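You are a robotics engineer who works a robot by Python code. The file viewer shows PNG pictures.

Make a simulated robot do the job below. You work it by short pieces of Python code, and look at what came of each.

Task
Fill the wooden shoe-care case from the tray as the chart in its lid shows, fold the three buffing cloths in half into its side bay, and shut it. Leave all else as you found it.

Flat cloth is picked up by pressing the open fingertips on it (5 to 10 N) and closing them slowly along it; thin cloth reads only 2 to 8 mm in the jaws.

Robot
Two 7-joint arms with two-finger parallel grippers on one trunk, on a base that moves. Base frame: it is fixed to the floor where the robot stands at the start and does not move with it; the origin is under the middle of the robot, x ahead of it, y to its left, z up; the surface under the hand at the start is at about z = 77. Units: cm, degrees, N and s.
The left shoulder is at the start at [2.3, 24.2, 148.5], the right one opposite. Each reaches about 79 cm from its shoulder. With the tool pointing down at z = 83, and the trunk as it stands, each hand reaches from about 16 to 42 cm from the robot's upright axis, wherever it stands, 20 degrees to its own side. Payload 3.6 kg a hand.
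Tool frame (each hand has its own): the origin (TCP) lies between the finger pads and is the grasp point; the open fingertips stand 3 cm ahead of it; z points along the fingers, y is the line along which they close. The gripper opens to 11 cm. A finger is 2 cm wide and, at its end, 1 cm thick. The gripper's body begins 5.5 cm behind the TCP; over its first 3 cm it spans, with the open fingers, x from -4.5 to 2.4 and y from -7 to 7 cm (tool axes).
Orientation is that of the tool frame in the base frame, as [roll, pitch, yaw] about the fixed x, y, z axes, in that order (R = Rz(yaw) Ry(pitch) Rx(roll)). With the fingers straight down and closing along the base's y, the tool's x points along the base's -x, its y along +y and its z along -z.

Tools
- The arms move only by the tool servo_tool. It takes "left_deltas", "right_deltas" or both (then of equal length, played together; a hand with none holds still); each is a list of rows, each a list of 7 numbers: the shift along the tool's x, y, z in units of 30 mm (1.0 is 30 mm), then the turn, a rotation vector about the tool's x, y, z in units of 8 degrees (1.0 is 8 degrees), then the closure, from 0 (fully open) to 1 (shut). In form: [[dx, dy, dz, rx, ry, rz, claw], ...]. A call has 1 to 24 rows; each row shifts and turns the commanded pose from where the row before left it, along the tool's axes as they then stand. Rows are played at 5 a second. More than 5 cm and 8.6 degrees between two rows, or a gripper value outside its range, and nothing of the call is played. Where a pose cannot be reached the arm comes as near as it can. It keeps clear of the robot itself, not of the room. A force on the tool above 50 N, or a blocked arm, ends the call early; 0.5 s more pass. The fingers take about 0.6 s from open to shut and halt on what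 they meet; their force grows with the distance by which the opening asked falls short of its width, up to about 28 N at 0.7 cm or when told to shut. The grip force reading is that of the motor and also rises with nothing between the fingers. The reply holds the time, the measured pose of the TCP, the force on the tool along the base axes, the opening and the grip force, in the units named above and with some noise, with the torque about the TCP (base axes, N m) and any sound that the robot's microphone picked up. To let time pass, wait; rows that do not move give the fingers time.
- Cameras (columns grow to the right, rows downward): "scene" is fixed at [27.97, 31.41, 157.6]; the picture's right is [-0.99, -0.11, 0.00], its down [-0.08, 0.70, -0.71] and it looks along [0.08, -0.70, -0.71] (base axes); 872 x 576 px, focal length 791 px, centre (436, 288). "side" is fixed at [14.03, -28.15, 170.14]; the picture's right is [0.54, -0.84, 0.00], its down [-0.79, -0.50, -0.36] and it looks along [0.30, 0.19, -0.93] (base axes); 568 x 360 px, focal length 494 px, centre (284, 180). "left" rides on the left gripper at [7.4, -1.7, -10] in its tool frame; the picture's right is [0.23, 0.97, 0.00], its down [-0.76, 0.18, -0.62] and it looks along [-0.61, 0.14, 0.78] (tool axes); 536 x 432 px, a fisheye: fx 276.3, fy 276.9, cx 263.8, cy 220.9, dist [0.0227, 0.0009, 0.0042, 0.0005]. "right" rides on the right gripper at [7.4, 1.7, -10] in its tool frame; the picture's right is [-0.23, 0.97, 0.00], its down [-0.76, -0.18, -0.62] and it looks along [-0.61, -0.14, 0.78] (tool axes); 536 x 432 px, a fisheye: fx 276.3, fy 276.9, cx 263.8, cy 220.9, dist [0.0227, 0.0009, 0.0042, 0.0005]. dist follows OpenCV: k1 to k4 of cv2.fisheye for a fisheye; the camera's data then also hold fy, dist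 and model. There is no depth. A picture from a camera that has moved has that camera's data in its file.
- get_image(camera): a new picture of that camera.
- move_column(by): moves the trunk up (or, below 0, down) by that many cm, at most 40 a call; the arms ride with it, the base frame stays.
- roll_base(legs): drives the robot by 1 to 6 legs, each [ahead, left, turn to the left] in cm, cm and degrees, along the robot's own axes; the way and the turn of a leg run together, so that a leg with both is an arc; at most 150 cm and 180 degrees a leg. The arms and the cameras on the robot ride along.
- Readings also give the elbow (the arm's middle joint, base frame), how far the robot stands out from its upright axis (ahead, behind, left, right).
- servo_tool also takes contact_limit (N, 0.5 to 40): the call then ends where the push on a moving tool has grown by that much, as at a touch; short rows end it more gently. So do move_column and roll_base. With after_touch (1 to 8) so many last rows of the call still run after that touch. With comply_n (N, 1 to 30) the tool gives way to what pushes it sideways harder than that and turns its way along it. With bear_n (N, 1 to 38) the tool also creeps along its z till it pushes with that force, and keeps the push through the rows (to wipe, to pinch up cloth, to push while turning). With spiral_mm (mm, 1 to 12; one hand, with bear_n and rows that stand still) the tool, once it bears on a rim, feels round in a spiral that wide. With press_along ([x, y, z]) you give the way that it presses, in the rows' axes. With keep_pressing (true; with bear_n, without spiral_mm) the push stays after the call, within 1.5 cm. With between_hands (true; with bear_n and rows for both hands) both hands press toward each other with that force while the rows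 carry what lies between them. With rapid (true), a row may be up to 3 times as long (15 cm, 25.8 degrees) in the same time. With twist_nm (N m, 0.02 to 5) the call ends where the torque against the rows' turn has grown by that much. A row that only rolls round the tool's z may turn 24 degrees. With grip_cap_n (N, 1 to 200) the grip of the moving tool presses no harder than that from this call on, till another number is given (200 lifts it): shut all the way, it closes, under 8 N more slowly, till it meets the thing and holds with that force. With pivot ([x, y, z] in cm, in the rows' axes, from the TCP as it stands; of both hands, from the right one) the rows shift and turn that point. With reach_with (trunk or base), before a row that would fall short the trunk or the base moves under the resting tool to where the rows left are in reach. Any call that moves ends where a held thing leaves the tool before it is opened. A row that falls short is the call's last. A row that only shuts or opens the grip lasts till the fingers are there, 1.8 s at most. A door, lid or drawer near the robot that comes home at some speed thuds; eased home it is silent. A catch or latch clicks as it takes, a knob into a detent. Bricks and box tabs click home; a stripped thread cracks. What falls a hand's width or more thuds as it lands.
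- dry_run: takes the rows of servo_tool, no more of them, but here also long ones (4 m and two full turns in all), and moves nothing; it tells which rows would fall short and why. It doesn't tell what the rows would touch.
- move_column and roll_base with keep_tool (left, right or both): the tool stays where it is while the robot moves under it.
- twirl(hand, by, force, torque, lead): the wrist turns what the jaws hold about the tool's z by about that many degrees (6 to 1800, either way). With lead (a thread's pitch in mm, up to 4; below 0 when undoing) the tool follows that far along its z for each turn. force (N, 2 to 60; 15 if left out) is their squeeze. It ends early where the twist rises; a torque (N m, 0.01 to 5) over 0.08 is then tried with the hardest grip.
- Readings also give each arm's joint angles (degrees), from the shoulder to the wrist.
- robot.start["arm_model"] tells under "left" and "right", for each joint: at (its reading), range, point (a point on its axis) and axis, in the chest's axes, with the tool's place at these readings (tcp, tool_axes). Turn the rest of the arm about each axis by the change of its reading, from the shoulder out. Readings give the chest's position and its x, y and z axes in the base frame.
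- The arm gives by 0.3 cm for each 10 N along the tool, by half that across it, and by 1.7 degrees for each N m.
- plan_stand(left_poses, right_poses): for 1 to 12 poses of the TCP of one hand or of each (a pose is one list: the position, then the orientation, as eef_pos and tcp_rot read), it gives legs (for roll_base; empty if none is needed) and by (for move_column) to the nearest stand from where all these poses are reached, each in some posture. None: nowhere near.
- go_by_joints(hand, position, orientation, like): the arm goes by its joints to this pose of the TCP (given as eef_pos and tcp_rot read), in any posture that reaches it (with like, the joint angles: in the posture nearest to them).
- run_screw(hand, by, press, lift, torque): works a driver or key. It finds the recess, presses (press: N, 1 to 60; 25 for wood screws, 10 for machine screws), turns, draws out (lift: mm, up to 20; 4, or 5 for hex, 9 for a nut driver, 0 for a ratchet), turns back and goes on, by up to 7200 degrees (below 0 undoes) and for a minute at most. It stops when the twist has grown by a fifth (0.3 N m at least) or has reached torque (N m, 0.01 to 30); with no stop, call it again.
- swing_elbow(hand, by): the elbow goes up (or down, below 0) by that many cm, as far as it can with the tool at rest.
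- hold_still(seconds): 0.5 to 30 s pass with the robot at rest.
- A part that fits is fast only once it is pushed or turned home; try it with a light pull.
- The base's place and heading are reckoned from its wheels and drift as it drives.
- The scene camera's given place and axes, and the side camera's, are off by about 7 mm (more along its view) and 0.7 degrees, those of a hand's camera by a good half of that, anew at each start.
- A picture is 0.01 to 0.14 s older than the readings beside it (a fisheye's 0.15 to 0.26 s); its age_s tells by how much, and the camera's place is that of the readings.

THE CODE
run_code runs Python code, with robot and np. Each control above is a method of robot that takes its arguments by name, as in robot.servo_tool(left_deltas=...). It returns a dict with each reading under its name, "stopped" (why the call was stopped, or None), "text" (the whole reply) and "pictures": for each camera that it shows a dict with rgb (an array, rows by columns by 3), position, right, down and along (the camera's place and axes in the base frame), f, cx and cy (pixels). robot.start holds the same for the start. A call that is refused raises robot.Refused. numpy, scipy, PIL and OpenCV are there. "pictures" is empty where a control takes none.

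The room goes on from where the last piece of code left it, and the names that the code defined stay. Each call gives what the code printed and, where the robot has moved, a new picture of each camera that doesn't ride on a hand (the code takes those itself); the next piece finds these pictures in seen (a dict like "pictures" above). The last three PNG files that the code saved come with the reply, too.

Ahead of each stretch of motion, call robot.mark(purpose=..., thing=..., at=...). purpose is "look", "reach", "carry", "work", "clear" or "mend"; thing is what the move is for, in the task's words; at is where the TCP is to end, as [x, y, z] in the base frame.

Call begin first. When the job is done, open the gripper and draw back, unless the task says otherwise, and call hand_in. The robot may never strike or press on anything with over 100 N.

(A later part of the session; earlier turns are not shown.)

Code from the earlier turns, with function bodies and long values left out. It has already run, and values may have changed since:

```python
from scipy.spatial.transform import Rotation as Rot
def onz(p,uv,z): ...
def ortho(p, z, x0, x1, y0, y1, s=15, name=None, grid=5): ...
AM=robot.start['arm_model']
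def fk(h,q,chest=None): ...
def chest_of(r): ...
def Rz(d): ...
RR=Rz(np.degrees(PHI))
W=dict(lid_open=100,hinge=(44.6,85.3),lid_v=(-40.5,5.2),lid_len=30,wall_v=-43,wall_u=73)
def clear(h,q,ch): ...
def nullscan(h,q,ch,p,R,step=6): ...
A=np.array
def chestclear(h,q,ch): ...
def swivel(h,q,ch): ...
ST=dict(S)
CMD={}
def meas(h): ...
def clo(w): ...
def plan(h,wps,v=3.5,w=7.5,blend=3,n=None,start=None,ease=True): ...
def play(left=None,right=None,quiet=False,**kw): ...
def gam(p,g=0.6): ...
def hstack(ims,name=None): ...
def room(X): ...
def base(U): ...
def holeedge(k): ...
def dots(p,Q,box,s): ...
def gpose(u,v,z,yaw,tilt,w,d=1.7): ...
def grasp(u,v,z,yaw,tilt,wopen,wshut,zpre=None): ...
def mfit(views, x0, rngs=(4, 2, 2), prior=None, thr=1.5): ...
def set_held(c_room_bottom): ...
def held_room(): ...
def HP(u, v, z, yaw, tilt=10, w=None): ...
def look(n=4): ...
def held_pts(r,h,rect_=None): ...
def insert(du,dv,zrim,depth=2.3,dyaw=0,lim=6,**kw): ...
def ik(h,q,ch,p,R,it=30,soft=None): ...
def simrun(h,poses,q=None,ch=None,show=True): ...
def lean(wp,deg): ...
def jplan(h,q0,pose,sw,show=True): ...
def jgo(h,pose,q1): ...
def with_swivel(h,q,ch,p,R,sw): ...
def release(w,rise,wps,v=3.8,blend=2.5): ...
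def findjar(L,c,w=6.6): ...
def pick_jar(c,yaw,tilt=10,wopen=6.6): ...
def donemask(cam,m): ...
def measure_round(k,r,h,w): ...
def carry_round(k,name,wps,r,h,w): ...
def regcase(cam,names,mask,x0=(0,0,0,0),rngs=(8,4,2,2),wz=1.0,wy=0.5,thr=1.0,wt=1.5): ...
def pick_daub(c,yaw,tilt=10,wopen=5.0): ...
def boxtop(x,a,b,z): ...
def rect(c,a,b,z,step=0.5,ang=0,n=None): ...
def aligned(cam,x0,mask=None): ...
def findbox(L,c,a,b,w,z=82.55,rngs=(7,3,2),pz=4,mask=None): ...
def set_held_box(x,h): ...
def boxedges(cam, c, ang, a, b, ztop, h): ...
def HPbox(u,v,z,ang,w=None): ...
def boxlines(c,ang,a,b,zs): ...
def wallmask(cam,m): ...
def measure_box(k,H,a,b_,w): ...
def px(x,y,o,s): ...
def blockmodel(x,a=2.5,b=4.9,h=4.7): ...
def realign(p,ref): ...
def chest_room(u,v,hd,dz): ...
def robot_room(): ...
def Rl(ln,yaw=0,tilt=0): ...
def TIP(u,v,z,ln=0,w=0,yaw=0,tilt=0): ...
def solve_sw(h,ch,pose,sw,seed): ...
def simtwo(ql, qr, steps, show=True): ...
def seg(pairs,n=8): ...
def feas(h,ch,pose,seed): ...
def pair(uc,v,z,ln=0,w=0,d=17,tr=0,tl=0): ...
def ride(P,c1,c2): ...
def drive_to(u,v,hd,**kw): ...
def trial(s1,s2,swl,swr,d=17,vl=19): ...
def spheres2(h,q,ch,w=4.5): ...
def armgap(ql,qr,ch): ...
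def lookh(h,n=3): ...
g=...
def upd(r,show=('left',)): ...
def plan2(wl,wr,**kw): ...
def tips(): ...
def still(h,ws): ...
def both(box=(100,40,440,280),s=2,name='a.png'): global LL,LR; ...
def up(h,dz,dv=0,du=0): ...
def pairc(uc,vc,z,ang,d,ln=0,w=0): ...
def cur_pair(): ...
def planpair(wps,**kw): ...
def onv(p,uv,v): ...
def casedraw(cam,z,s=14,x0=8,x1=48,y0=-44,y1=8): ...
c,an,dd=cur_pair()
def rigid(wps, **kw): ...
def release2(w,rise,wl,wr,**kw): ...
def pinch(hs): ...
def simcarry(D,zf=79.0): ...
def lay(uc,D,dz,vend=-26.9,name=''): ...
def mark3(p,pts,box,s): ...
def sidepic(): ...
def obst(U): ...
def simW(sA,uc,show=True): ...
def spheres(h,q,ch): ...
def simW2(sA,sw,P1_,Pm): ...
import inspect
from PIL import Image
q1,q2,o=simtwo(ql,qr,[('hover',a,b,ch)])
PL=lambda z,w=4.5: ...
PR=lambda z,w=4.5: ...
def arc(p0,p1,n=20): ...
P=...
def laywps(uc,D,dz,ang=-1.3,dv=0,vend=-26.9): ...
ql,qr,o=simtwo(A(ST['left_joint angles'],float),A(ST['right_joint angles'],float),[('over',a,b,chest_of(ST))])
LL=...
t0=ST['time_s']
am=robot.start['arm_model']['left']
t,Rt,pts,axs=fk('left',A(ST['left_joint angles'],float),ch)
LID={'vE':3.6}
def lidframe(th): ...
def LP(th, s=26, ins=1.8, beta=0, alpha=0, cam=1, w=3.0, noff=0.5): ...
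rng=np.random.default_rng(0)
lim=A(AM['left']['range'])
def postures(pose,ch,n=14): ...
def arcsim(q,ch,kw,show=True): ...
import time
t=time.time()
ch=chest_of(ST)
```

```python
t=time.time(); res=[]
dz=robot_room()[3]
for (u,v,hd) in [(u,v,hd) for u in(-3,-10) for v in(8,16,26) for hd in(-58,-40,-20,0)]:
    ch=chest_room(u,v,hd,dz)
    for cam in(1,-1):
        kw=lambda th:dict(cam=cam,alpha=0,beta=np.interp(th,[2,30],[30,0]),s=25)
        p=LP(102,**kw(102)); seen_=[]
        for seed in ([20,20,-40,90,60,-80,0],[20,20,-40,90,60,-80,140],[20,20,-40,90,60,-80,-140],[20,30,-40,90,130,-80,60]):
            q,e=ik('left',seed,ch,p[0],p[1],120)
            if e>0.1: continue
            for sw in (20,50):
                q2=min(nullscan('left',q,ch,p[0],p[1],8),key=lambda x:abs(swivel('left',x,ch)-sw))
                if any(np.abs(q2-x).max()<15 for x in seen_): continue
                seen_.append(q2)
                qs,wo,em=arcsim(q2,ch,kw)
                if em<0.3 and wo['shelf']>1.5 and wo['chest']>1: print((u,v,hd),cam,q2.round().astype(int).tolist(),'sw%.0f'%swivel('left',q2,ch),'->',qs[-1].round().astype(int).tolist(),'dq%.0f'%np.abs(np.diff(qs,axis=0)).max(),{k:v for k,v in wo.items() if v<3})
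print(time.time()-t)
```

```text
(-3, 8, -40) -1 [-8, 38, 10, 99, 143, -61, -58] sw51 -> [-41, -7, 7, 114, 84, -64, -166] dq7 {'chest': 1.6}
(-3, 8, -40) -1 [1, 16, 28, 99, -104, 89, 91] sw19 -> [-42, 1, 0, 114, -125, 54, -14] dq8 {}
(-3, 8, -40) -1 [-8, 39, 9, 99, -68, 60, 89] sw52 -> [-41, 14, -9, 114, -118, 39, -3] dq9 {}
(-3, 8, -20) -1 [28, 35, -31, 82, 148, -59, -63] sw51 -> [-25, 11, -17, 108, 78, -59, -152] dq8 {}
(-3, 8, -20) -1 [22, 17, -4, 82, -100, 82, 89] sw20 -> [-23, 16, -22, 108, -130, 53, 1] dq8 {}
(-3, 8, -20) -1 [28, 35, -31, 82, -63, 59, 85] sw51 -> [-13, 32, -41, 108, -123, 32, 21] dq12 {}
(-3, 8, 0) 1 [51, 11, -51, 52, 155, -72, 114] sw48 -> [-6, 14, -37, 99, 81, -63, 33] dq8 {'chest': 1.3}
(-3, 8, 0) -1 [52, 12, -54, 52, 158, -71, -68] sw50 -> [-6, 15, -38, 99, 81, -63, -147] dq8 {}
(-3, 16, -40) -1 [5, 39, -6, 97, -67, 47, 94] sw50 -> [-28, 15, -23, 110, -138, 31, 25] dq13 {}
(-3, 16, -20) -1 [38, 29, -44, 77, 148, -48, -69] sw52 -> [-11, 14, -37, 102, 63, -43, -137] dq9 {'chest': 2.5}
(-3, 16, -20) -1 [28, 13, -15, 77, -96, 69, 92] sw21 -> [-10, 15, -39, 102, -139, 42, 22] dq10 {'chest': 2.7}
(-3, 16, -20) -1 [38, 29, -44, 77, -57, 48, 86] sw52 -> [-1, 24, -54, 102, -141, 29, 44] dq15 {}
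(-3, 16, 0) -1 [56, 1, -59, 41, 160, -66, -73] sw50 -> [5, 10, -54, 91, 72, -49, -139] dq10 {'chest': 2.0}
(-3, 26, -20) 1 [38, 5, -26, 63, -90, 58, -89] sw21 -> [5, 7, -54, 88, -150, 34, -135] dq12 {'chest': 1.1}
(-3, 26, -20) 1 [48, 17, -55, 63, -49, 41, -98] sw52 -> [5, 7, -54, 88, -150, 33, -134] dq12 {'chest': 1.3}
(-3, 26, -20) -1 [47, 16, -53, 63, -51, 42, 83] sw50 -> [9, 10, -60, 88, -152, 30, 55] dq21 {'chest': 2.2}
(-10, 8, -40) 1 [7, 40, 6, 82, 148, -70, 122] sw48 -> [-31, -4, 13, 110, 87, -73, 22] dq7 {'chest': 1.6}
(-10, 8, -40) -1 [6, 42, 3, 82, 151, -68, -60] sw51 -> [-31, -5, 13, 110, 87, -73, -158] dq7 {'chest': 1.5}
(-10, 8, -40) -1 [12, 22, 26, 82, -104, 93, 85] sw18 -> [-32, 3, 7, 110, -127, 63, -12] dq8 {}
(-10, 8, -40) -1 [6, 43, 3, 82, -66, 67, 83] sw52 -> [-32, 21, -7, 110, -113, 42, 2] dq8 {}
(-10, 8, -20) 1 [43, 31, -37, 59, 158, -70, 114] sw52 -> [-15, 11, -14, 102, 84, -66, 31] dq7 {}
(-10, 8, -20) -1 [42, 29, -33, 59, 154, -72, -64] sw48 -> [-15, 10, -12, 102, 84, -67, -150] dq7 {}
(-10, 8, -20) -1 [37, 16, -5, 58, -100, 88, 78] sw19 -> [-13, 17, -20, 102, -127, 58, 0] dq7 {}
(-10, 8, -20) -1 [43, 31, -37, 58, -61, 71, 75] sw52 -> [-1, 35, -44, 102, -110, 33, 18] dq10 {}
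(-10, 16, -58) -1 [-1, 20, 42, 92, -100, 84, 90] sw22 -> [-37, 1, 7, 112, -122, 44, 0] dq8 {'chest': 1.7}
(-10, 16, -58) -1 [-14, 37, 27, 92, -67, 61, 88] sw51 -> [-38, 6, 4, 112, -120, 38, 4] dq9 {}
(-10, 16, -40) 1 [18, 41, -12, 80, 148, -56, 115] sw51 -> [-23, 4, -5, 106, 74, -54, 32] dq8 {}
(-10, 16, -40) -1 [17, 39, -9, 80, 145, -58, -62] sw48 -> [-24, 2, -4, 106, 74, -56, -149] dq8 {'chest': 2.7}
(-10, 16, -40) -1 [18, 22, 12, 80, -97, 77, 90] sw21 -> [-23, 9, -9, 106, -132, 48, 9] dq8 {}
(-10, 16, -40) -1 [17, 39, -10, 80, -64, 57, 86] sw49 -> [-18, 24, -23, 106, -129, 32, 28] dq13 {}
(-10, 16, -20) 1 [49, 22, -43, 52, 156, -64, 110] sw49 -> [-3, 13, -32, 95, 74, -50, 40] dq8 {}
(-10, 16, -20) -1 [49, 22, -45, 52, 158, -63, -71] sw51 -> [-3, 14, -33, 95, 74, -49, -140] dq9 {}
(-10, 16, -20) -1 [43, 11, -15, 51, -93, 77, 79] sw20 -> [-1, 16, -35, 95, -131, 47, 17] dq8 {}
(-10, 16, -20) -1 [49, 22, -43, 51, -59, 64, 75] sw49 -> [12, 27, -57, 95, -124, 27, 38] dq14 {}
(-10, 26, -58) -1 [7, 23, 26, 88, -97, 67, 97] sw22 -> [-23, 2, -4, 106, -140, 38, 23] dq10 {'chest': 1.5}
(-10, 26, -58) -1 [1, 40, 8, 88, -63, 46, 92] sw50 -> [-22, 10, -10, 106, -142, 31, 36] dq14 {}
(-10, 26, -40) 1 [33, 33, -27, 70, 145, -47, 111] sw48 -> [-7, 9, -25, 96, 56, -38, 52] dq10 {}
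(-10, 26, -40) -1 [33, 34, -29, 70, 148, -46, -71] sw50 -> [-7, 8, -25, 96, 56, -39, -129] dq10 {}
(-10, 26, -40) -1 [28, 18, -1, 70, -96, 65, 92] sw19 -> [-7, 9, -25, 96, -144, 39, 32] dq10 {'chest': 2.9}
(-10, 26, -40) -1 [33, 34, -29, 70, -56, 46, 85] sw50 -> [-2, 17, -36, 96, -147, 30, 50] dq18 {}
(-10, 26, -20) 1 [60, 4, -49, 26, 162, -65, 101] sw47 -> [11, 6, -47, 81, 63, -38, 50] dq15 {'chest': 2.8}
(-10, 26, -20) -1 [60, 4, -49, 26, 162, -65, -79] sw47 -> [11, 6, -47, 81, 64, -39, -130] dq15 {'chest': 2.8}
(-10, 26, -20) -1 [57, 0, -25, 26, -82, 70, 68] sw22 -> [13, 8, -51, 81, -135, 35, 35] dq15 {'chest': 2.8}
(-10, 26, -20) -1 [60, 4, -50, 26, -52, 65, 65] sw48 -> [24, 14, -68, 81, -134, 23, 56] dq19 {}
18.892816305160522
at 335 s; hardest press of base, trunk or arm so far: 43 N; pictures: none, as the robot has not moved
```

```python
def FP(th,s,gam_,cam=1,w=2.0,d=1.7,gap=0.0,psi=0):
    # fork pose: the inner (lower) finger's face lies 'gap' off the lid's inner-left edge line, tip d beyond it
    r,n=lidframe(th); g=np.radians(gam_); z=Rz(psi)@A([0,-np.cos(g),-np.sin(g)])
    x=r-z*(r@z); x/=np.linalg.norm(x); m=np.cross(z,x); m*=np.sign(m@n)
    E=A([W['hinge'][0],LID['vE'],W['hinge'][1]])+r*s
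    tip=E+z*d+m*(w/2-gap); x=x*cam; R=RR@np.stack([x,np.cross(z,x),z],1)
    return (base(tip)-3*R[:,2],R,clo(w))
def arcsim2(q,ch,f,ths=np.linspace(102,2,26)):
    worst={};em=0;qs=[];old=W['lid_open']
    for th in ths:
        W['lid_open']=th; p=f(th)
        q,e=ik('left',q,ch,p[0],p[1],soft=(25,0.8)); em=max(em,e); qs.append(q)
        c=clear('left',q,ch); c['chest']=round(chestclear('left',q,ch),1)
        for k_,v in c.items(): worst[k_]=min(worst.get(k_,99),v)
    W['lid_open']=old
    return A(qs),worst,em
t=time.time()
for st in [robot_room()[:3],(-3.1,8.7,-45),(-8,8.7,-58.5),(-8,8.7,-45),(-7,8.7,-35)]:
  ch=chest_room(*st,dz)
  for g0,s0 in((20,21),(33,17),(45,14)):
    for cam in(1,-1):
        f=lambda th:FP(th,np.interp(th,[45,85],[25,s0]),np.interp(th,[10,60],[38,g0]),cam)
        p=f(102); seen_=[]
        for seed in ([20,20,-40,90,90,-80,-30],[20,20,-40,90,90,-80,140]):
            q,e=ik('left',seed,ch,p[0],p[1],120)
            if e>0.1: continue
            for sw in (25,45):
                q2=min(nullscan('left',q,ch,p[0],p[1],8),key=lambda x:abs(swivel('left',x,ch)-sw))
                if q2[5]>0 or any(np.abs(q2-x).max()<15 for x in seen_): continue
                seen_.append(q2)
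                qs,wo,em=arcsim2(q2,ch,f)
                if em<0.3 and wo['shelf']>1 and wo['chest']>0: print(np.round(st).tolist(),g0,cam,q2.round().astype(int).tolist(),'sw%.0f'%swivel('left',q2,ch),'->',qs[-1].round().astype(int).tolist(),'dq%.0f'%np.abs(np.diff(qs,axis=0)).max(),{k:v for k,v in wo.items() if v<4})
print(time.time()-t)
```

```text
[-3.0, 9.0, -45.0] 20 -1 [-5, 19, 31, 107, 112, -92, -24] sw25 -> [-44, 1, -2, 118, 66, -48, -151] dq7 {'chest': 0.9}
[-3.0, 9.0, -45.0] 20 -1 [-13, 34, 21, 107, 116, -69, -33] sw47 -> [-44, 2, -3, 118, 65, -47, -150] dq7 {'chest': 2.4}
[-8.0, 9.0, -58.0] 20 1 [-22, 29, 44, 102, 124, -79, 145] sw46 -> [-48, -4, 13, 118, 78, -49, 22] dq7 {'chest': 1.2}
[-8.0, 9.0, -58.0] 20 -1 [-23, 30, 44, 102, 125, -78, -36] sw47 -> [-48, -4, 12, 118, 78, -48, -158] dq7 {'chest': 1.3}
[-8.0, 9.0, -45.0] 20 1 [3, 23, 30, 96, 114, -94, 154] sw23 -> [-38, 0, 6, 116, 71, -58, 31] dq7 {'chest': 0.9}
[-8.0, 9.0, -45.0] 20 1 [-5, 38, 18, 96, 121, -72, 145] sw46 -> [-38, 1, 5, 116, 71, -57, 32] dq7 {'chest': 3.4}
[-8.0, 9.0, -45.0] 20 -1 [1, 26, 28, 96, 115, -90, -28] sw27 -> [-38, 0, 6, 116, 71, -58, -149] dq7 {'chest': 1.1}
[-8.0, 9.0, -45.0] 20 -1 [-4, 37, 19, 96, 120, -74, -35] sw44 -> [-38, 1, 5, 116, 71, -57, -149] dq6 {'chest': 3.2}
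[-8.0, 9.0, -45.0] 33 1 [2, 25, 25, 98, 103, -94, 161] sw27 -> [-38, 1, 5, 116, 71, -57, 31] dq8 {'lid': 2.9, 'chest': 2.4}
[-8.0, 9.0, -45.0] 33 1 [-3, 37, 16, 98, 107, -77, 157] sw45 -> [-38, 10, -1, 116, 68, -48, 36] dq7 {'lid': 2.9, 'chest': 3.5}
[-8.0, 9.0, -45.0] 33 -1 [2, 24, 26, 98, 103, -95, -19] sw26 -> [-38, 1, 5, 116, 71, -58, -149] dq8 {'lid': 3.4, 'chest': 1.7}
[-8.0, 9.0, -45.0] 33 -1 [-3, 36, 16, 98, 107, -78, -23] sw44 -> [-38, 4, 2, 116, 70, -54, -147] dq7 {'lid': 3.4}
[-7.0, 9.0, -35.0] 20 1 [13, 23, 14, 91, 111, -90, 152] sw23 -> [-32, 1, -1, 114, 68, -64, 34] dq7 {'chest': 2.0}
[-7.0, 9.0, -35.0] 20 1 [11, 39, -2, 91, 119, -69, 144] sw45 -> [-30, 16, -13, 114, 64, -49, 43] dq7 {'chest': 2.8}
[-7.0, 9.0, -35.0] 20 -1 [12, 27, 11, 91, 112, -85, -29] sw28 -> [-32, 1, -1, 114, 68, -64, -146] dq6 {'chest': 2.4}
[-7.0, 9.0, -35.0] 20 -1 [11, 38, -1, 91, 119, -70, -35] sw44 -> [-30, 15, -12, 114, 64, -50, -137] dq7 {}
[-7.0, 9.0, -35.0] 33 1 [13, 24, 9, 93, 100, -92, 160] sw25 -> [-31, 5, -4, 114, 67, -60, 36] dq7 {'lid': 2.9, 'chest': 2.8}
[-7.0, 9.0, -35.0] 33 1 [12, 36, -3, 93, 104, -76, 157] sw42 -> [-27, 25, -21, 114, 59, -40, 51] dq6 {'lid': 2.9, 'chest': 2.8}
[-7.0, 9.0, -35.0] 33 -1 [13, 24, 10, 93, 100, -93, -19] sw25 -> [-32, 2, -2, 114, 68, -63, -145] dq7 {'lid': 3.4, 'chest': 3.0}
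[-7.0, 9.0, -35.0] 33 -1 [12, 40, -6, 93, 106, -71, -24] sw47 -> [-26, 28, -23, 114, 57, -37, -126] dq6 {'lid': 3.4}
[-7.0, 9.0, -35.0] 45 1 [14, 37, -8, 94, 94, -81, 170] sw44 -> [-22, 34, -30, 114, 50, -31, 63] dq6 {'shelf': 2.3, 'lid': 0.3, 'chest': 2.8}
[-7.0, 9.0, -35.0] 45 -1 [14, 24, 5, 94, 90, -97, -9] sw26 -> [-31, 12, -9, 114, 65, -53, -139] dq8 {'shelf': 2.3, 'lid': 1.8}
[-7.0, 9.0, -35.0] 45 -1 [14, 36, -8, 94, 94, -81, -10] sw44 -> [-24, 31, -27, 114, 53, -34, -121] dq7 {'shelf': 2.3, 'lid': 1.8}
7.625966548919678
at 335 s; hardest press of base, trunk or arm so far: 43 N; pictures: none, as the robot has not moved
```

```python
a,b=release2(1.5,7,[TIP(33,-14,93,10,4.0,12),TIP(29,4,97,20,5.0,35)],[TIP(13,-24,91,5,3,-5),TIP(1,-23,92,0,3,-25)],v=2.8,w=6,blend=3)
ql=A(ST['left_joint angles'],float); qr=A(ST['right_joint angles'],float); ch=chest_of(ST)
q1,q2,o=simtwo(ql,qr,[('release',a,b,ch)]); print(len(a),o)
STAND=(-8,8.7,-42)
for p in arc(robot_room(),STAND,4):
    c=chest_room(*p,dz); P=ride((a[-1],b[-1]),chest_room(*robot_room()),c)
    print(np.round(p,1),{k:v for k,v in clear('left',q1,c).items() if v<7},{k:v for k,v in clear('right',q2,c).items() if v<9},[room(x[0]+3*x[1][:,2]).round(1).tolist() for x in P])
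g=FP(102,21,20,1,5.0,d=-4,gap=2.0)
print(room(g[0]+3*g[1][:,2]).round(1))
pp=plan('left',[g],start=P[0],v=3,w=7); q3,wo,em=simrun('left',pp,q1,c); print(len(pp))
```

```text
Traceback (most recent call last):
  File "code127", line 2, in <module>
    a,b=release2(1.5,7,[TIP(33,-14,93,10,4.0,12),TIP(29,4,97,20,5.0,35)],[TIP(13,-24,91,5,3,-5),TIP(1,-23,92,0,3,-25)],v=2.8,w=6,blend=3)
        ~~~~~~~~^^^^^^^^^^^^^^^^^^^^^^^^^^^^^^^^^^^^^^^^^^^^^^^^^^^^^^^^^^^^^^^^^^^^^^^^^^^^^^^^^^^^^^^^^^^^^^^^^^^^^^^^^^^^^^^^^^^^^^^^^
TypeError: release2() got multiple values for argument 'w'
at 335 s; hardest press of base, trunk or arm so far: 43 N; pictures: none, as the robot has not moved
```

```python
a,b=release2(1.5,7,[TIP(33,-14,93,10,4.0,12),TIP(29,4,97,20,5.0,35)],[TIP(13,-24,91,5,3,-5),TIP(1,-23,92,0,3,-25)],v=2.6,blend=3)
ql=A(ST['left_joint angles'],float); qr=A(ST['right_joint angles'],float); ch=chest_of(ST)
q1,q2,o=simtwo(ql,qr,[('release',a,b,ch)]); print(len(a),o)
STAND=(-8,8.7,-42)
for p in arc(robot_room(),STAND,4):
    c=chest_room(*p,dz); P=ride((a[-1],b[-1]),chest_room(*robot_room()),c)
    print(np.round(p,1),{k:v for k,v in clear('left',q1,c).items() if v<7},{k:v for k,v in clear('right',q2,c).items() if v<9},[room(x[0]+3*x[1][:,2]).round(1).tolist() for x in P])
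g=FP(102,21,20,1,5.0,d=-4,gap=2.0)
print(room(g[0]+3*g[1][:,2]).round(1))
pp=plan('left',[g],start=P[0],v=3,w=7); q3,wo,em=simrun('left',pp,q1,c); print(len(pp))
for x,y in zip(a,b): print(room(x[0]+3*x[1][:,2]).round(1),round(x[2],2),room(y[0]+3*y[1][:,2]).round(1),round(y[2],2))
```

```text
release L [-31, 59, -9, 138, 63, -74, 156] sw80 {'shelf': -2.0, 'lid': 1.6, 'case': 1.6} R [30, 34, -64, 120, 83, -123, 79] sw53 {'case': 1.6} e5.1/0.0 gap3.2
21 [({'shelf': -2.0, 'lid': 1.6, 'wallR': 9.2, 'wallB': 27.7, 'case': 1.6, 'table': 9.9, 'cabinet': 25.5, 'chest': 8.0}, {'shelf': 17.7, 'lid': 20.8, 'wallR': 6.8, 'wallB': 47.4, 'case': 1.6, 'table': 9.9, 'cabinet': 76.5, 'chest': 4.3}, [np.float64(5.103472172829544), np.float64(0.00614487728147351)], 3.2494947423395644)]
[ -3.1   8.7 -58.5] {'shelf': -2.1} {'wallR': 7.1} [[29.0, 4.0, 97.0], [1.0, -23.0, 92.0]]
[ -4.7   8.9 -53. ] {'shelf': 0.1} {'wallR': 5.0} [[27.7, 7.2, 97.0], [2.4, -22.3, 92.0]]
[ -6.4   8.9 -47.5] {'shelf': 2.9} {'wallR': 3.2} [[26.1, 10.3, 97.0], [3.7, -21.5, 92.0]]
[ -8.    8.7 -42. ] {} {'wallR': 1.5} [[24.2, 13.3, 97.0], [5.0, -20.6, 92.0]]
[ 49.8   7.4 107.3]
sim left 12 rows q [-16, 59, 10, 98, 142, -55, 128] elb [31.0, 42.0, 119.0] sw 74 e4.5 {'shelf': 1.7}
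12
[ 39.1 -27.3  80.3] 0.86 [ 19.5 -26.9  80.3] 0.86
[ 39.1 -27.3  80.3] 0.86 [ 19.5 -26.9  80.3] 0.86
[ 39.1 -27.3  80.3] 0.86 [ 19.5 -26.9  80.3] 0.86
[ 39.2 -27.1  81.7] 0.86 [ 19.5 -26.7  81.2] 0.86
[ 39.2 -26.8  84.2] 0.86 [ 19.5 -26.5  82.8] 0.86
[ 39.2 -26.8  86.7] 0.86 [ 19.5 -26.4  84.4] 0.86
[ 38.7 -25.9  89. ] 0.86 [ 19.5 -26.4  86.1] 0.86
[ 37.8 -23.9  90.1] 0.81 [ 19.3 -26.3  87.7] 0.86
[ 36.7 -21.7  90.7] 0.77 [ 18.5 -26.   89. ] 0.85
[ 35.6 -19.5  91.4] 0.73 [ 17.1 -25.5  89.8] 0.81
[ 34.6 -17.2  92. ] 0.69 [ 15.6 -25.   90.3] 0.78
[ 33.5 -15.   92.7] 0.65 [ 14.1 -24.5  90.6] 0.75
[ 32.7 -12.7  93.3] 0.63 [ 12.5 -24.1  90.9] 0.73
[ 32.2 -10.3  93.8] 0.62 [ 10.9 -23.8  91.2] 0.73
[31.6 -8.  94.3] 0.61 [  9.3 -23.7  91.3] 0.73
[31.1 -5.6 94.8] 0.59 [  7.7 -23.6  91.4] 0.73
[30.6 -3.3 95.4] 0.58 [  6.  -23.4  91.6] 0.73
[30.1 -0.9 95.9] 0.57 [  4.4 -23.3  91.7] 0.73
[29.6  1.4 96.4] 0.56 [  2.8 -23.1  91.8] 0.73
[29.2  3.2 96.8] 0.55 [  1.6 -23.   92. ] 0.73
[29.  4. 97.] 0.55 [  1. -23.  92.] 0.73
at 335 s; hardest press of base, trunk or arm so far: 43 N; pictures: none, as the robot has not moved
```

```python
a,b=release2(1.5,7,[TIP(33,-14,90.5,6,4.0,5)],[TIP(12,-22,90.5,3,3,-10)],v=2.2,blend=2.5)
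ql=A(ST['left_joint angles'],float); qr=A(ST['right_joint angles'],float); ch=chest_of(ST)
q1,q2,o=simtwo(ql,qr,[('release',a,b,ch)]); print(len(a))
for STAND in [(-8.5,12,-42),(-9,13,-38)]:
    for p in arc(robot_room(),STAND,3):
        c=chest_room(*p,dz); P=ride((a[-1],b[-1]),chest_room(*robot_room()),c)
        print(np.round(p,1),{k:v for k,v in clear('left',q1,c).items() if v<7},{k:v for k,v in clear('right',q2,c).items() if v<9},[room(x[0]+3*x[1][:,2]).round(1).tolist() for x in P])
    g=FP(102,21,20,1,5.0,d=-4,gap=2.0)
    for mid in [FP(102,12,48,1,5.0,d=-8,gap=12),FP(102,11,55,1,5.0,d=-9,gap=14)]:
        Rm=Rot.from_matrix([P[0][1],g[1]]); Rm=(Rm[0]*Rot.from_rotvec((Rm[0].inv()*Rm[1]).as_rotvec()*0.5)).as_matrix()
        for tipm in ([40,8,96],[42,10,98]):
            m=(base(tipm)-3*Rm[:,2],Rm,g[2])
            pl=plan('left',[m,g],start=P[0],v=3,w=7,blend=5); pr=plan('right',[TIP(3,-18,91,0,3,-20)],start=P[1],n=len(pl))
            q3,q4,o=simtwo(q1,q2,[('toedge',pl,pr,c)])
            f=lambda th:FP(th,np.interp(th,[45,85],[25,21]),np.interp(th,[10,60],[38,20]),1)
            qs,wo,em=arcsim2(q3,c,f); print('      arc',len(pl),qs[0].round().tolist(),qs[-1].round().tolist(),'e%.1f'%em,{k:v for k,v in wo.items() if v<5})
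        break
```

```text
release L [15, 23, -29, 108, 70, -124, 141] sw32 {'lid': 1.6, 'case': 1.6} R [37, 14, -69, 100, 78, -124, 65] sw45 {'case': 1.6} e0.0/0.0 gap3.7
15
[ -3.1   8.7 -58.5] {'shelf': 5.4} {'wallR': 8.6} [[33.0, -14.0, 90.5], [12.0, -22.0, 90.5]]
[ -5.7  10.6 -50.2] {} {'wallR': 8.8} [[33.3, -6.8, 90.5], [13.7, -17.7, 90.5]]
[ -8.5  12.  -42. ] {} {} [[32.6, 0.4, 90.5], [14.7, -13.2, 90.5]]
Traceback (most recent call last):
  File "code63", line 11, in TIP
    R=Rl(ln,yaw,tilt); return (base([u,v,z])-3*R[:,2],R,clo(w))
  File "code63", line 9, in Rl
    def Rl(ln,yaw=0,tilt=0): return RR@Rot.from_euler('x',-ln,degrees=True).as_matrix()@RR.T@Rt_(yaw,tilt)
                                                                                             ~~~^^^^^^^^^^
  File "code8", line 8, in Rt_
    def Rt_(yaw,tilt=0): return Rdown(yaw)@Rot.from_euler('y',-tilt,degrees=True).as_matrix()
                                ~~~~~^^^^^
  File "code7", line 51, in Rdown
    def Rdown(yaw): return Rm([180,0,180+yaw+np.degrees(PHI)])
                           ~~^^^^^^^^^^^^^^^^^^^^^^^^^^^^^^^^^
TypeError: 'numpy.ndarray' object is not callable
at 335 s; hardest press of base, trunk or arm so far: 43 N; pictures: none, as the robot has not moved
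```

```python
import linecache, types, dis
src=''.join(linecache.getlines('code7'))
print([l for l in src.split('\n') if 'def Rm' in l])
exec([l for l in src.split('\n') if l.startswith('def Rm')][0])
used=set()
def gl(co):
    for i in dis.get_instructions(co):
        if i.opname=='LOAD_GLOBAL': used.add(i.argval)
    for k in co.co_consts:
        if isinstance(k,types.CodeType): gl(k)
for nm in ['TIP','WP','plan','plan2','pairc','rigid','release2','tips','drive_to','simtwo','simrun','clear','obst','_obst','armgap','swivel','play','ortho','casedraw','lookh','sidepic','up','still','ride','chest_room','Rl','Rt_','Rdown','to_rows','dense','upd','_upd','meas','resync','spheres','chestclear','ik','fk','jac','proj','ray','onz','rcam','pic','clo','gam','boxd','chest_of','robot_room','room','base','hstack','overlay','both']:
    gl(globals()[nm].__code__)
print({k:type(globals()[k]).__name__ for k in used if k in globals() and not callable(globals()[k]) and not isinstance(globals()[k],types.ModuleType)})
print(meas('left')[1].round(3),CMD['left'][1].round(3))
```

```text
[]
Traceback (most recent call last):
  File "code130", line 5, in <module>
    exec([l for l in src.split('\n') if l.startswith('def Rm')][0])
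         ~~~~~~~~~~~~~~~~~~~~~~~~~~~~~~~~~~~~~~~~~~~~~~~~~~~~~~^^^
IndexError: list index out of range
at 335 s; hardest press of base, trunk or arm so far: 43 N; pictures: none, as the robot has not moved
```

```python
def midR(Ra,Rb,s):
    X=Rot.from_matrix([Ra,Rb]); return (X[0]*Rot.from_rotvec((X[0].inv()*X[1]).as_rotvec()*s)).as_matrix()
a,b=release2(1.5,7,[TIP(33,-14,90.5,6,4.0,5)],[TIP(12,-22,90.5,3,3,-10)],v=2.2,blend=2.5)
ql=A(ST['left_joint angles'],float); qr=A(ST['right_joint angles'],float); ch=chest_of(ST)
q1,q2,o=simtwo(ql,qr,[('release',a,b,ch)]); print(len(a))
FARC=lambda th:FP(th,np.interp(th,[45,85],[25,21]),np.interp(th,[10,60],[38,20]),1)
for STAND in [(-8.5,12,-42),(-9,13,-38)]:
    c=chest_room(*STAND,dz); P=ride((a[-1],b[-1]),chest_room(*robot_room()),c)
    print(STAND,[room(x[0]+3*x[1][:,2]).round(1).tolist() for x in P])
    g=FP(102,21,20,1,5.0,d=-4,gap=2.0)
    for tipm,sm in (([40,8,96],0.5),([42,10,98],0.5),([41,8,99],0.7)):
        Rmid=midR(P[0][1],g[1],sm); m_=(base(tipm)-3*Rmid[:,2],Rmid,g[2])
        pl=plan('left',[m_,g],start=P[0],v=3,w=7,blend=5); pr=plan('right',[TIP(3,-18,91,0,3,-20)],start=P[1],n=len(pl))
        q3,q4,o=simtwo(q1,q2,[('toedge',pl,pr,c)])
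        qs,wo,em=arcsim2(q3,c,FARC); print('      arc',len(pl),qs[0].round().tolist(),qs[-1].round().tolist(),'e%.1f'%em,{k:v for k,v in wo.items() if v<5})
```

```text
Traceback (most recent call last):
  File "code63", line 11, in TIP
    R=Rl(ln,yaw,tilt); return (base([u,v,z])-3*R[:,2],R,clo(w))
  File "code63", line 9, in Rl
    def Rl(ln,yaw=0,tilt=0): return RR@Rot.from_euler('x',-ln,degrees=True).as_matrix()@RR.T@Rt_(yaw,tilt)
                                                                                             ~~~^^^^^^^^^^
  File "code8", line 8, in Rt_
    def Rt_(yaw,tilt=0): return Rdown(yaw)@Rot.from_euler('y',-tilt,degrees=True).as_matrix()
                                ~~~~~^^^^^
  File "code7", line 51, in Rdown
    def Rdown(yaw): return Rm([180,0,180+yaw+np.degrees(PHI)])
                           ~~^^^^^^^^^^^^^^^^^^^^^^^^^^^^^^^^^
TypeError: 'numpy.ndarray' object is not callable
at 335 s; hardest press of base, trunk or arm so far: 43 N; pictures: none, as the robot has not moved
```

```python
import types, dis
def Rm(rpy): return Rot.from_euler('xyz',rpy,degrees=True).as_matrix()
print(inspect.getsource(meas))
used=set()
def gl(co):
    for i in dis.get_instructions(co):
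        if i.opname=='LOAD_GLOBAL': used.add(i.argval)
    for k in co.co_consts:
        if isinstance(k,types.CodeType): gl(k)
for nm in ['TIP','WP','plan','plan2','pairc','rigid','release2','tips','drive_to','simtwo','simrun','clear','obst','_obst','armgap','swivel','play','ortho','casedraw','lookh','sidepic','up','still','ride','chest_room','Rl','Rt_','Rdown','to_rows','dense','upd','_upd','meas','resync','spheres','chestclear','ik','fk','jac','proj','ray','onz','rcam','pic','clo','gam','boxd','chest_of','robot_room','room','base','hstack','overlay','both']:
    gl(globals()[nm].__code__)
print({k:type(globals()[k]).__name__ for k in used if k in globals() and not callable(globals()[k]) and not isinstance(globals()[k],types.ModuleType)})
print(np.abs(meas('left')[1]-CMD['left'][1]).max(), np.abs(pairc(29.3,-27.1,80.3,-1.3,19.7,15)[0][1]-CMD['left'][1]).max())
def midR(Ra,Rb,s):
    X=Rot.from_matrix([Ra,Rb]); return (X[0]*Rot.from_rotvec((X[0].inv()*X[1]).as_rotvec()*s)).as_matrix()
a,b=release2(1.5,7,[TIP(33,-14,90.5,6,4.0,5)],[TIP(12,-22,90.5,3,3,-10)],v=2.2,blend=2.5)
ql=A(ST['left_joint angles'],float); qr=A(ST['right_joint angles'],float); ch=chest_of(ST)
q1,q2,o=simtwo(ql,qr,[('release',a,b,ch)]); print(len(a))
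FARC=lambda th:FP(th,np.interp(th,[45,85],[25,21]),np.interp(th,[10,60],[38,20]),1)
for STAND in [(-8.5,12,-42),(-9,13,-38)]:
    c=chest_room(*STAND,dz); P=ride((a[-1],b[-1]),chest_room(*robot_room()),c)
    print(STAND,[room(x[0]+3*x[1][:,2]).round(1).tolist() for x in P])
    g=FP(102,21,20,1,5.0,d=-4,gap=2.0)
    for tipm,sm in (([40,8,96],0.5),([42,10,98],0.5),([41,8,99],0.7)):
        Rmid=midR(P[0][1],g[1],sm); m_=(base(tipm)-3*Rmid[:,2],Rmid,g[2])
        pl=plan('left',[m_,g],start=P[0],v=3,w=7,blend=5); pr=plan('right',[TIP(3,-18,91,0,3,-20)],start=P[1],n=len(pl))
        q3,q4,o=simtwo(q1,q2,[('toedge',pl,pr,c)])
        qs,wo,em=arcsim2(q3,c,FARC); print('      arc',len(pl),qs[0].round().tolist(),qs[-1].round().tolist(),'e%.1f'%em,{k:v for k,v in wo.items() if v<5})
```

```text
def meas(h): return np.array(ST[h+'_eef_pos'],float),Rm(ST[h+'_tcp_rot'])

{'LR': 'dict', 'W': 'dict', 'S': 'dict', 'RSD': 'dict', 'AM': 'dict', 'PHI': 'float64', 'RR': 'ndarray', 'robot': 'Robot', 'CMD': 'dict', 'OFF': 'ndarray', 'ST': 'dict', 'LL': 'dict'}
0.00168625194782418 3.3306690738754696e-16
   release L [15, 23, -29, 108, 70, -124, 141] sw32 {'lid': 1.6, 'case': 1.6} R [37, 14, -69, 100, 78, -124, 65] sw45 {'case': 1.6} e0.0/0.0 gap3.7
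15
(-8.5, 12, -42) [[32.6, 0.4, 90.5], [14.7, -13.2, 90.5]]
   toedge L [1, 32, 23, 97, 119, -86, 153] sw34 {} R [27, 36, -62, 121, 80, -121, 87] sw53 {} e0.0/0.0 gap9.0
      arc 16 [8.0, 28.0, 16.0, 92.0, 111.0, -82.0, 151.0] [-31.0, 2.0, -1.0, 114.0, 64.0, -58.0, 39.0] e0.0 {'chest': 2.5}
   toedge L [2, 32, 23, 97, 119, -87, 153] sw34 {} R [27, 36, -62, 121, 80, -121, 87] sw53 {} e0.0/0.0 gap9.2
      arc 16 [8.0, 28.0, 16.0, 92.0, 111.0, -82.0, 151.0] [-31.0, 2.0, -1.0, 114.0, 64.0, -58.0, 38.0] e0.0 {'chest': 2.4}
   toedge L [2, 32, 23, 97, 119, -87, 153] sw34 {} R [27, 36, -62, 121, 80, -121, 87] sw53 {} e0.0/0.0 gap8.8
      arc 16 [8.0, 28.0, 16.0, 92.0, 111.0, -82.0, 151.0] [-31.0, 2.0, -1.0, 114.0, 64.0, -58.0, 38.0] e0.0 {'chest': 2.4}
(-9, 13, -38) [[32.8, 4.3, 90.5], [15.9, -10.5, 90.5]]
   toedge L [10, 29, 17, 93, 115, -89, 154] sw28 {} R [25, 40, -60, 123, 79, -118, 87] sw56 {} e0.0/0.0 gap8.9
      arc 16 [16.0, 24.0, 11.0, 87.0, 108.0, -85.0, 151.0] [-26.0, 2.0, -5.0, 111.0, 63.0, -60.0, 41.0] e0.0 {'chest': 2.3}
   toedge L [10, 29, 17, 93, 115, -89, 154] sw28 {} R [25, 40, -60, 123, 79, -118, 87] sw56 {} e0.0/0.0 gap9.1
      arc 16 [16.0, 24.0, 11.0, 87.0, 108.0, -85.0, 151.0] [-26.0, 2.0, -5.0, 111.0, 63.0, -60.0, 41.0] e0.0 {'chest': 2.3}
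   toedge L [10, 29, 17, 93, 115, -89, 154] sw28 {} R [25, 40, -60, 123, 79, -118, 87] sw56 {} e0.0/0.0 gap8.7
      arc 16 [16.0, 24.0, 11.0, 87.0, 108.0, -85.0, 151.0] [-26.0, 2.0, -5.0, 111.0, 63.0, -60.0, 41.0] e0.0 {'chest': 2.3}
at 335 s; hardest press of base, trunk or arm so far: 43 N; pictures: none, as the robot has not moved
```

```python
robot.mark(purpose='clear',thing='let go of the beige cloth in the side bay',at=a[-1][0].tolist())
r=play(left=a,right=b); print(tips())
LL=lookh('left'); LR=lookh('right'); sp=sidepic()
hstack([ortho(gam(LL,0.7),79.3,12,48,-44,-18,s=20),ortho(gam(LR,0.7),79.3,12,48,-44,-18,s=20),ortho(gam(sp,0.7),79.3,12,48,-44,-18,s=20)],'o1.png')
hstack([Image.fromarray(gam(LL,0.7)['rgb']),Image.fromarray(gam(LR,0.7)['rgb'])],'hands.png')
```

```text
left t 343.9 pos [31.2, -17.59, 93.38] rot [-173.7, -0.6, 179.2] F [-0.2, -0.1, -0.3] open 4.03 0.1
   q [15, 24, -30, 108, 70, -122, 141] elb [35.0, 13.0, 107.0] sw 33 {'shelf': 5.2} cmd err [ 0.07  0.   -0.1 ]
right t 343.9 pos [9.59, -23.46, 93.55] rot [-177.1, 0.4, 164.3] F [0.0, 0.4, 0.5] open 2.95 0.1
   q [37, 14, -69, 100, 78, -124, 65] elb [-19.0, -24.0, 111.0] sw 45 {} cmd err [0.17 0.15 0.05]
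[array([ 33.07, -14.01,  90.4 ]), array([ 12.15, -21.83,  90.55])]
at 344 s; hardest press of base, trunk or arm so far: 43 N; pictures: scene, side, o1.png, hands.png
```

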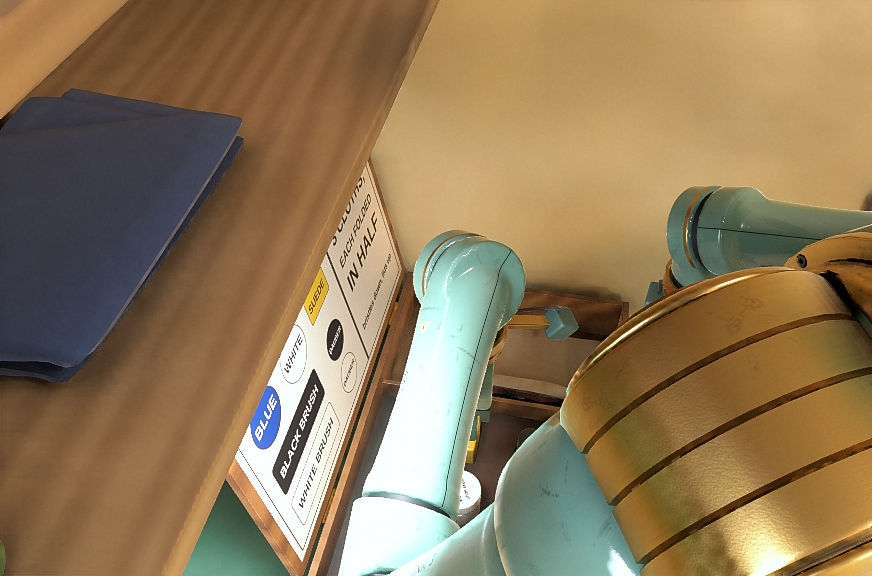

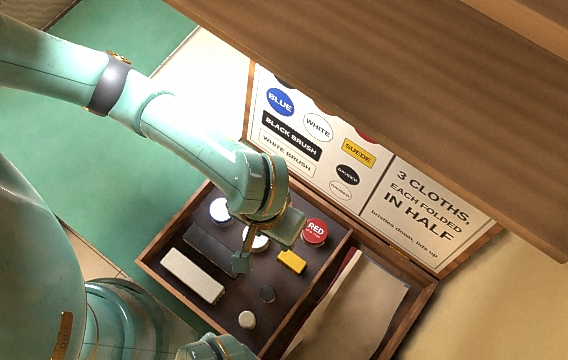

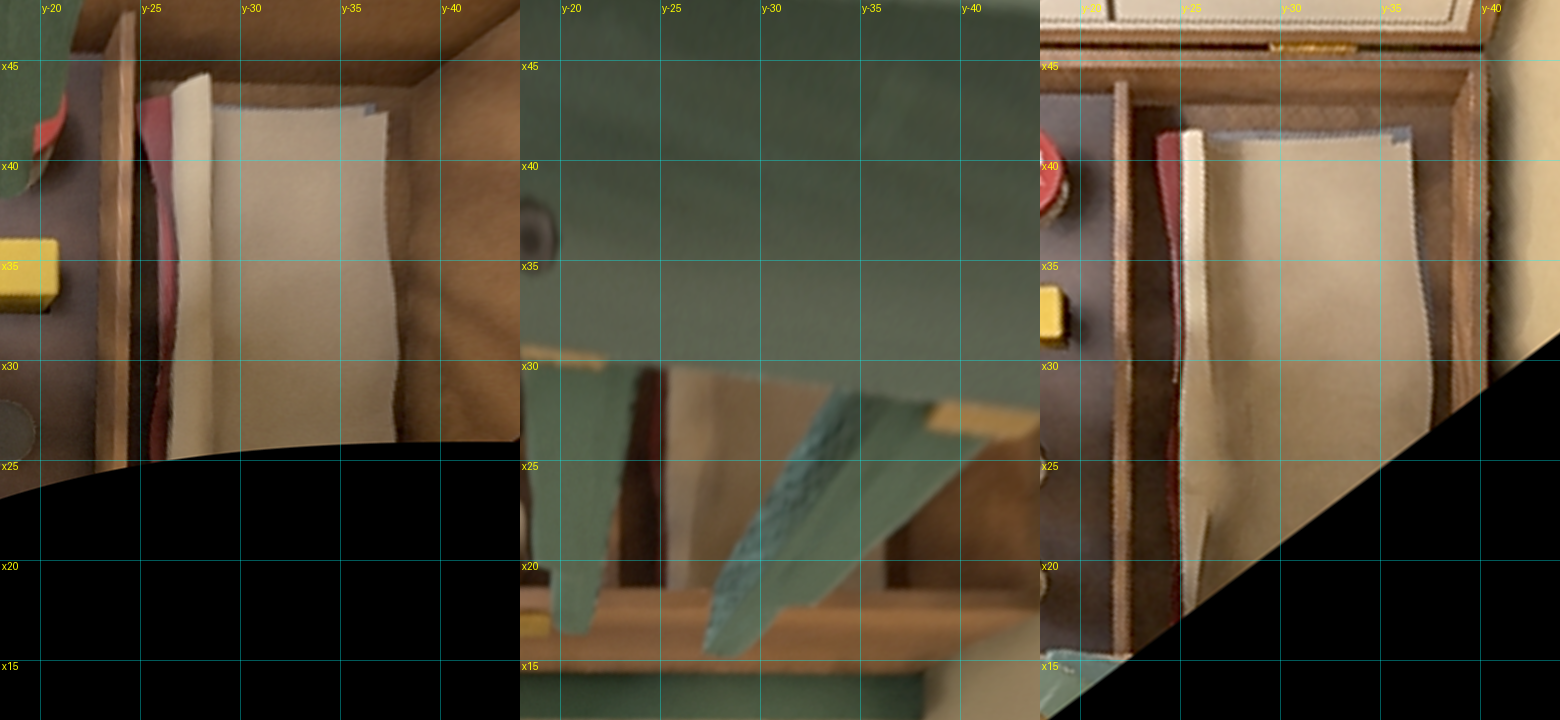

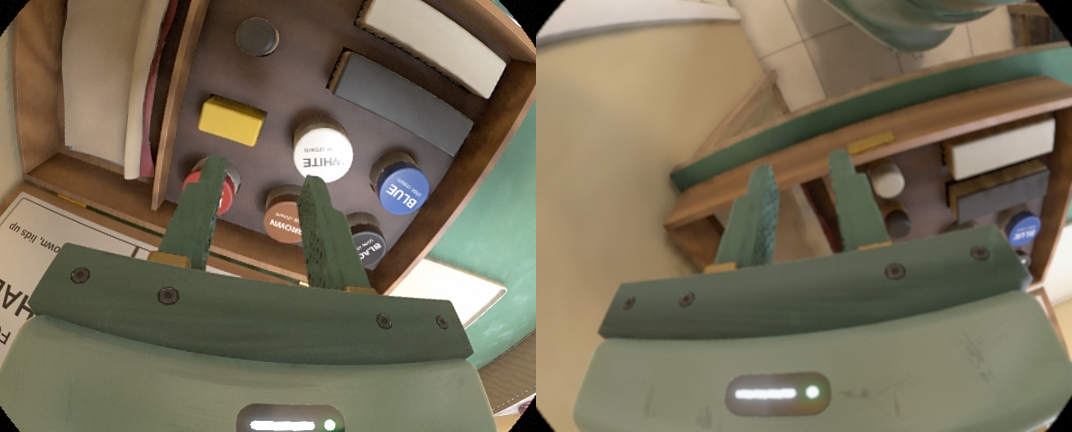

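```python
sc=robot.get_image(camera='scene')['pictures']['scene']
im1=Image.fromarray(gam(sc,0.6)['rgb']).crop((470,300,620,430)).resize((750,650),Image.BICUBIC)
im2=Image.fromarray(gam(LL,0.6)['rgb']).crop((30,0,230,216)).resize((602,650),Image.BICUBIC)
im3=Image.fromarray(gam(sp,0.6)['rgb']).crop((270,235,420,360)).resize((600,500),Image.BICUBIC)
hstack([im1,im2,im3],'a.png')
ch=chest_of(ST)
w1=[TIP(30.5,-25,88,8,10.5,-75),TIP(30,-30.3,84,5,10.5,-91),TIP(30,-30.2,80.6,5,10.5,-91)]
p1=plan('left',w1,v=2.4,w=8,blend=2.5)
q1,wo,em=simrun('left',p1)
w2=[TIP(30,-28,80.2,5,10.5,-91),TIP(30,-26.1,79.9,5,10.5,-91),TIP(30,-25.9,78.8,5,10.5,-91)]
p2=plan('left',w2,start=p1[-1],v=0.6,w=4,blend=0.6)
q2,wo,em=simrun('left',p2,q1)
qr=A(ST['right_joint angles'],float)
simtwo(A(ST['left_joint angles'],float),qr,[('all',p1+p2,[CMD['right']]*len(p1+p2),ch)])
```

```text
sim left 16 rows q [45, 1, -55, 43, 59, -80, 25] elb [29.0, -5.0, 113.0] sw 43 e0.0 {'shelf': 3.7, 'case': 3.4}
sim left 10 rows q [38, 9, -56, 56, 58, -82, 29] elb [31.0, -1.0, 111.0] sw 44 e0.0 {'shelf': 4.9, 'case': 1.6}
   all L [38, 9, -56, 56, 58, -82, 29] sw44 {'shelf': 3.7, 'case': 1.6} R [37, 15, -69, 100, 77, -123, 65] sw45 {} e0.0/0.0 gap6.2
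at 344 s; hardest press of base, trunk or arm so far: 43 N; pictures: a.png
```

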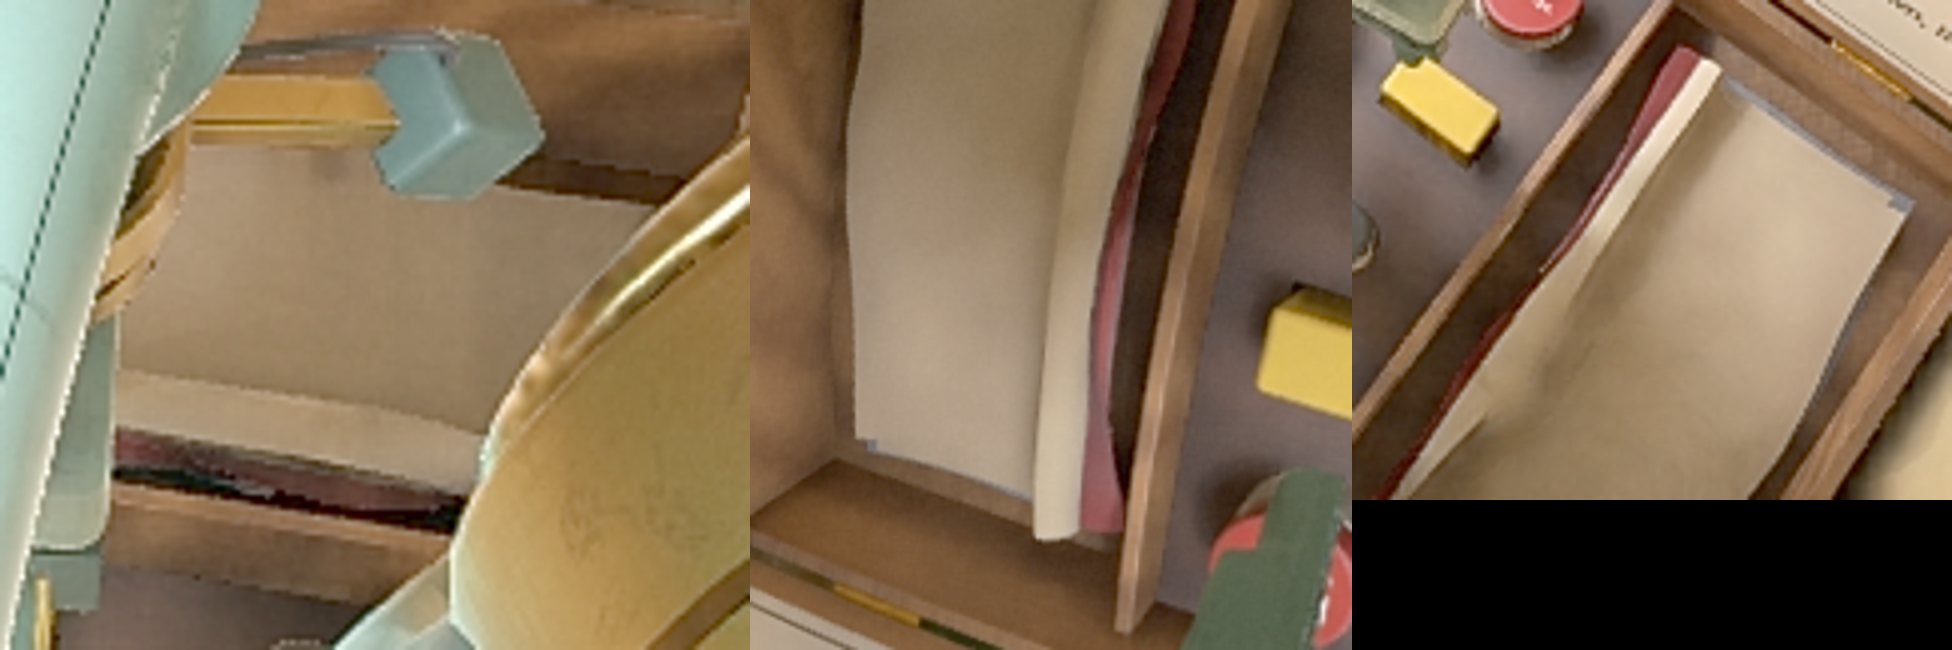

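```python
robot.mark(purpose='work',thing='smooth the fold of the beige cloth flat',at=p2[-1][0].tolist())
r=play(left=p1,quiet=True); print(tips(),r['stopped'])
L1=lookh('left')
if not r['stopped']:
    r=play(left=p2,contact_limit=4); print(tips(),r['stopped'])
LL=lookh('left'); sp=sidepic()
hstack([Image.fromarray(gam(L1,0.7)['rgb']),Image.fromarray(gam(LL,0.7)['rgb'])],'hands.png')
```

```text
[array([ 30.05, -30.2 ,  80.63]), array([ 12.12, -21.85,  90.58])] None
left t 350.3 pos [27.0, -29.18, 81.76] rot [-180.0, 5.2, 83.4] F [0.0, -0.1, 0.1] open 10.54 0.1
   q [37, 8, -55, 56, 57, -82, 29] elb [31.0, -0.0, 111.0] sw 43 {'shelf': 5.2, 'case': 1.5} cmd err [ 0.05  0.   -0.03]
[array([ 30.04, -25.9 ,  78.77]), array([ 12.13, -21.84,  90.58])] None
at 350 s; hardest press of base, trunk or arm so far: 43 N; pictures: scene, side, hands.png
```

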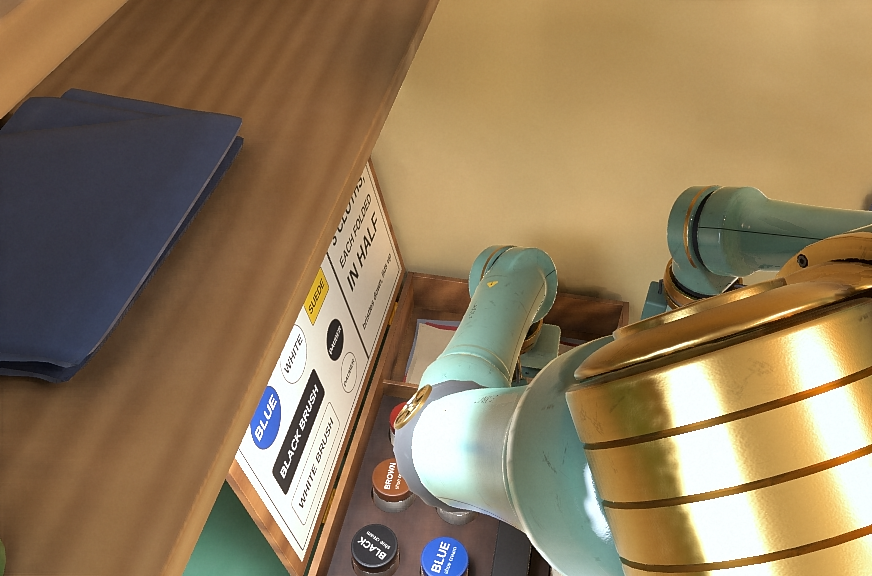

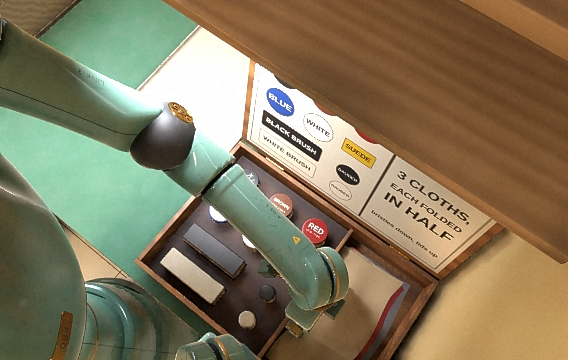

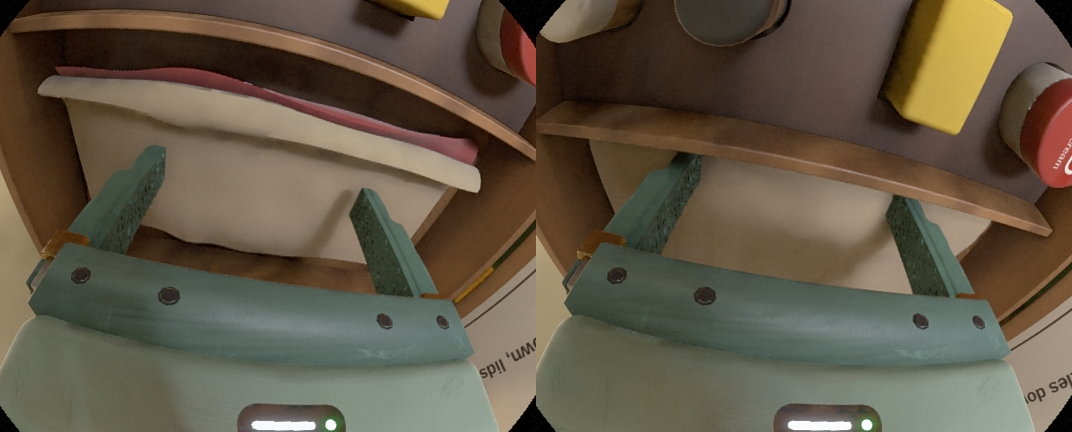

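```python
p3=plan('left',[TIP(30,-26,83,5,10.5,-91),TIP(31,-24,90,8,8,-88)],v=2.0,w=6,blend=2)
q,wo,em=simrun('left',p3)
robot.mark(purpose='clear',thing='lift off the beige cloth',at=p3[-1][0].tolist())
r=play(left=p3); print(tips())
LL=lookh('left'); sp=sidepic()
hstack([Image.fromarray(gam(LL,0.7)['rgb']).resize((893,720),Image.BICUBIC),ortho(gam(LL,0.7),79.0,12,48,-44,-18,s=20),ortho(gam(sp,0.7),79.0,12,48,-44,-18,s=20)],'o1.png')
```

```text
sim left 8 rows q [35, 20, -50, 88, 69, -107, 49] elb [36.0, 3.0, 111.0] sw 44 e0.0 {'shelf': 2.9, 'case': 2.5}
left t 352.7 pos [28.24, -27.25, 93.01] rot [-179.6, 8.0, 86.2] F [0.0, -0.2, -0.2] open 7.92 0.1
   q [36, 20, -51, 88, 70, -107, 50] elb [37.0, 3.0, 111.0] sw 45 {'shelf': 2.6} cmd err [ 0.09 -0.01  0.04]
[array([ 31.08, -24.  ,  90.04]), array([ 12.14, -21.84,  90.58])]
at 353 s; hardest press of base, trunk or arm so far: 43 N; pictures: scene, side, o1.png
```

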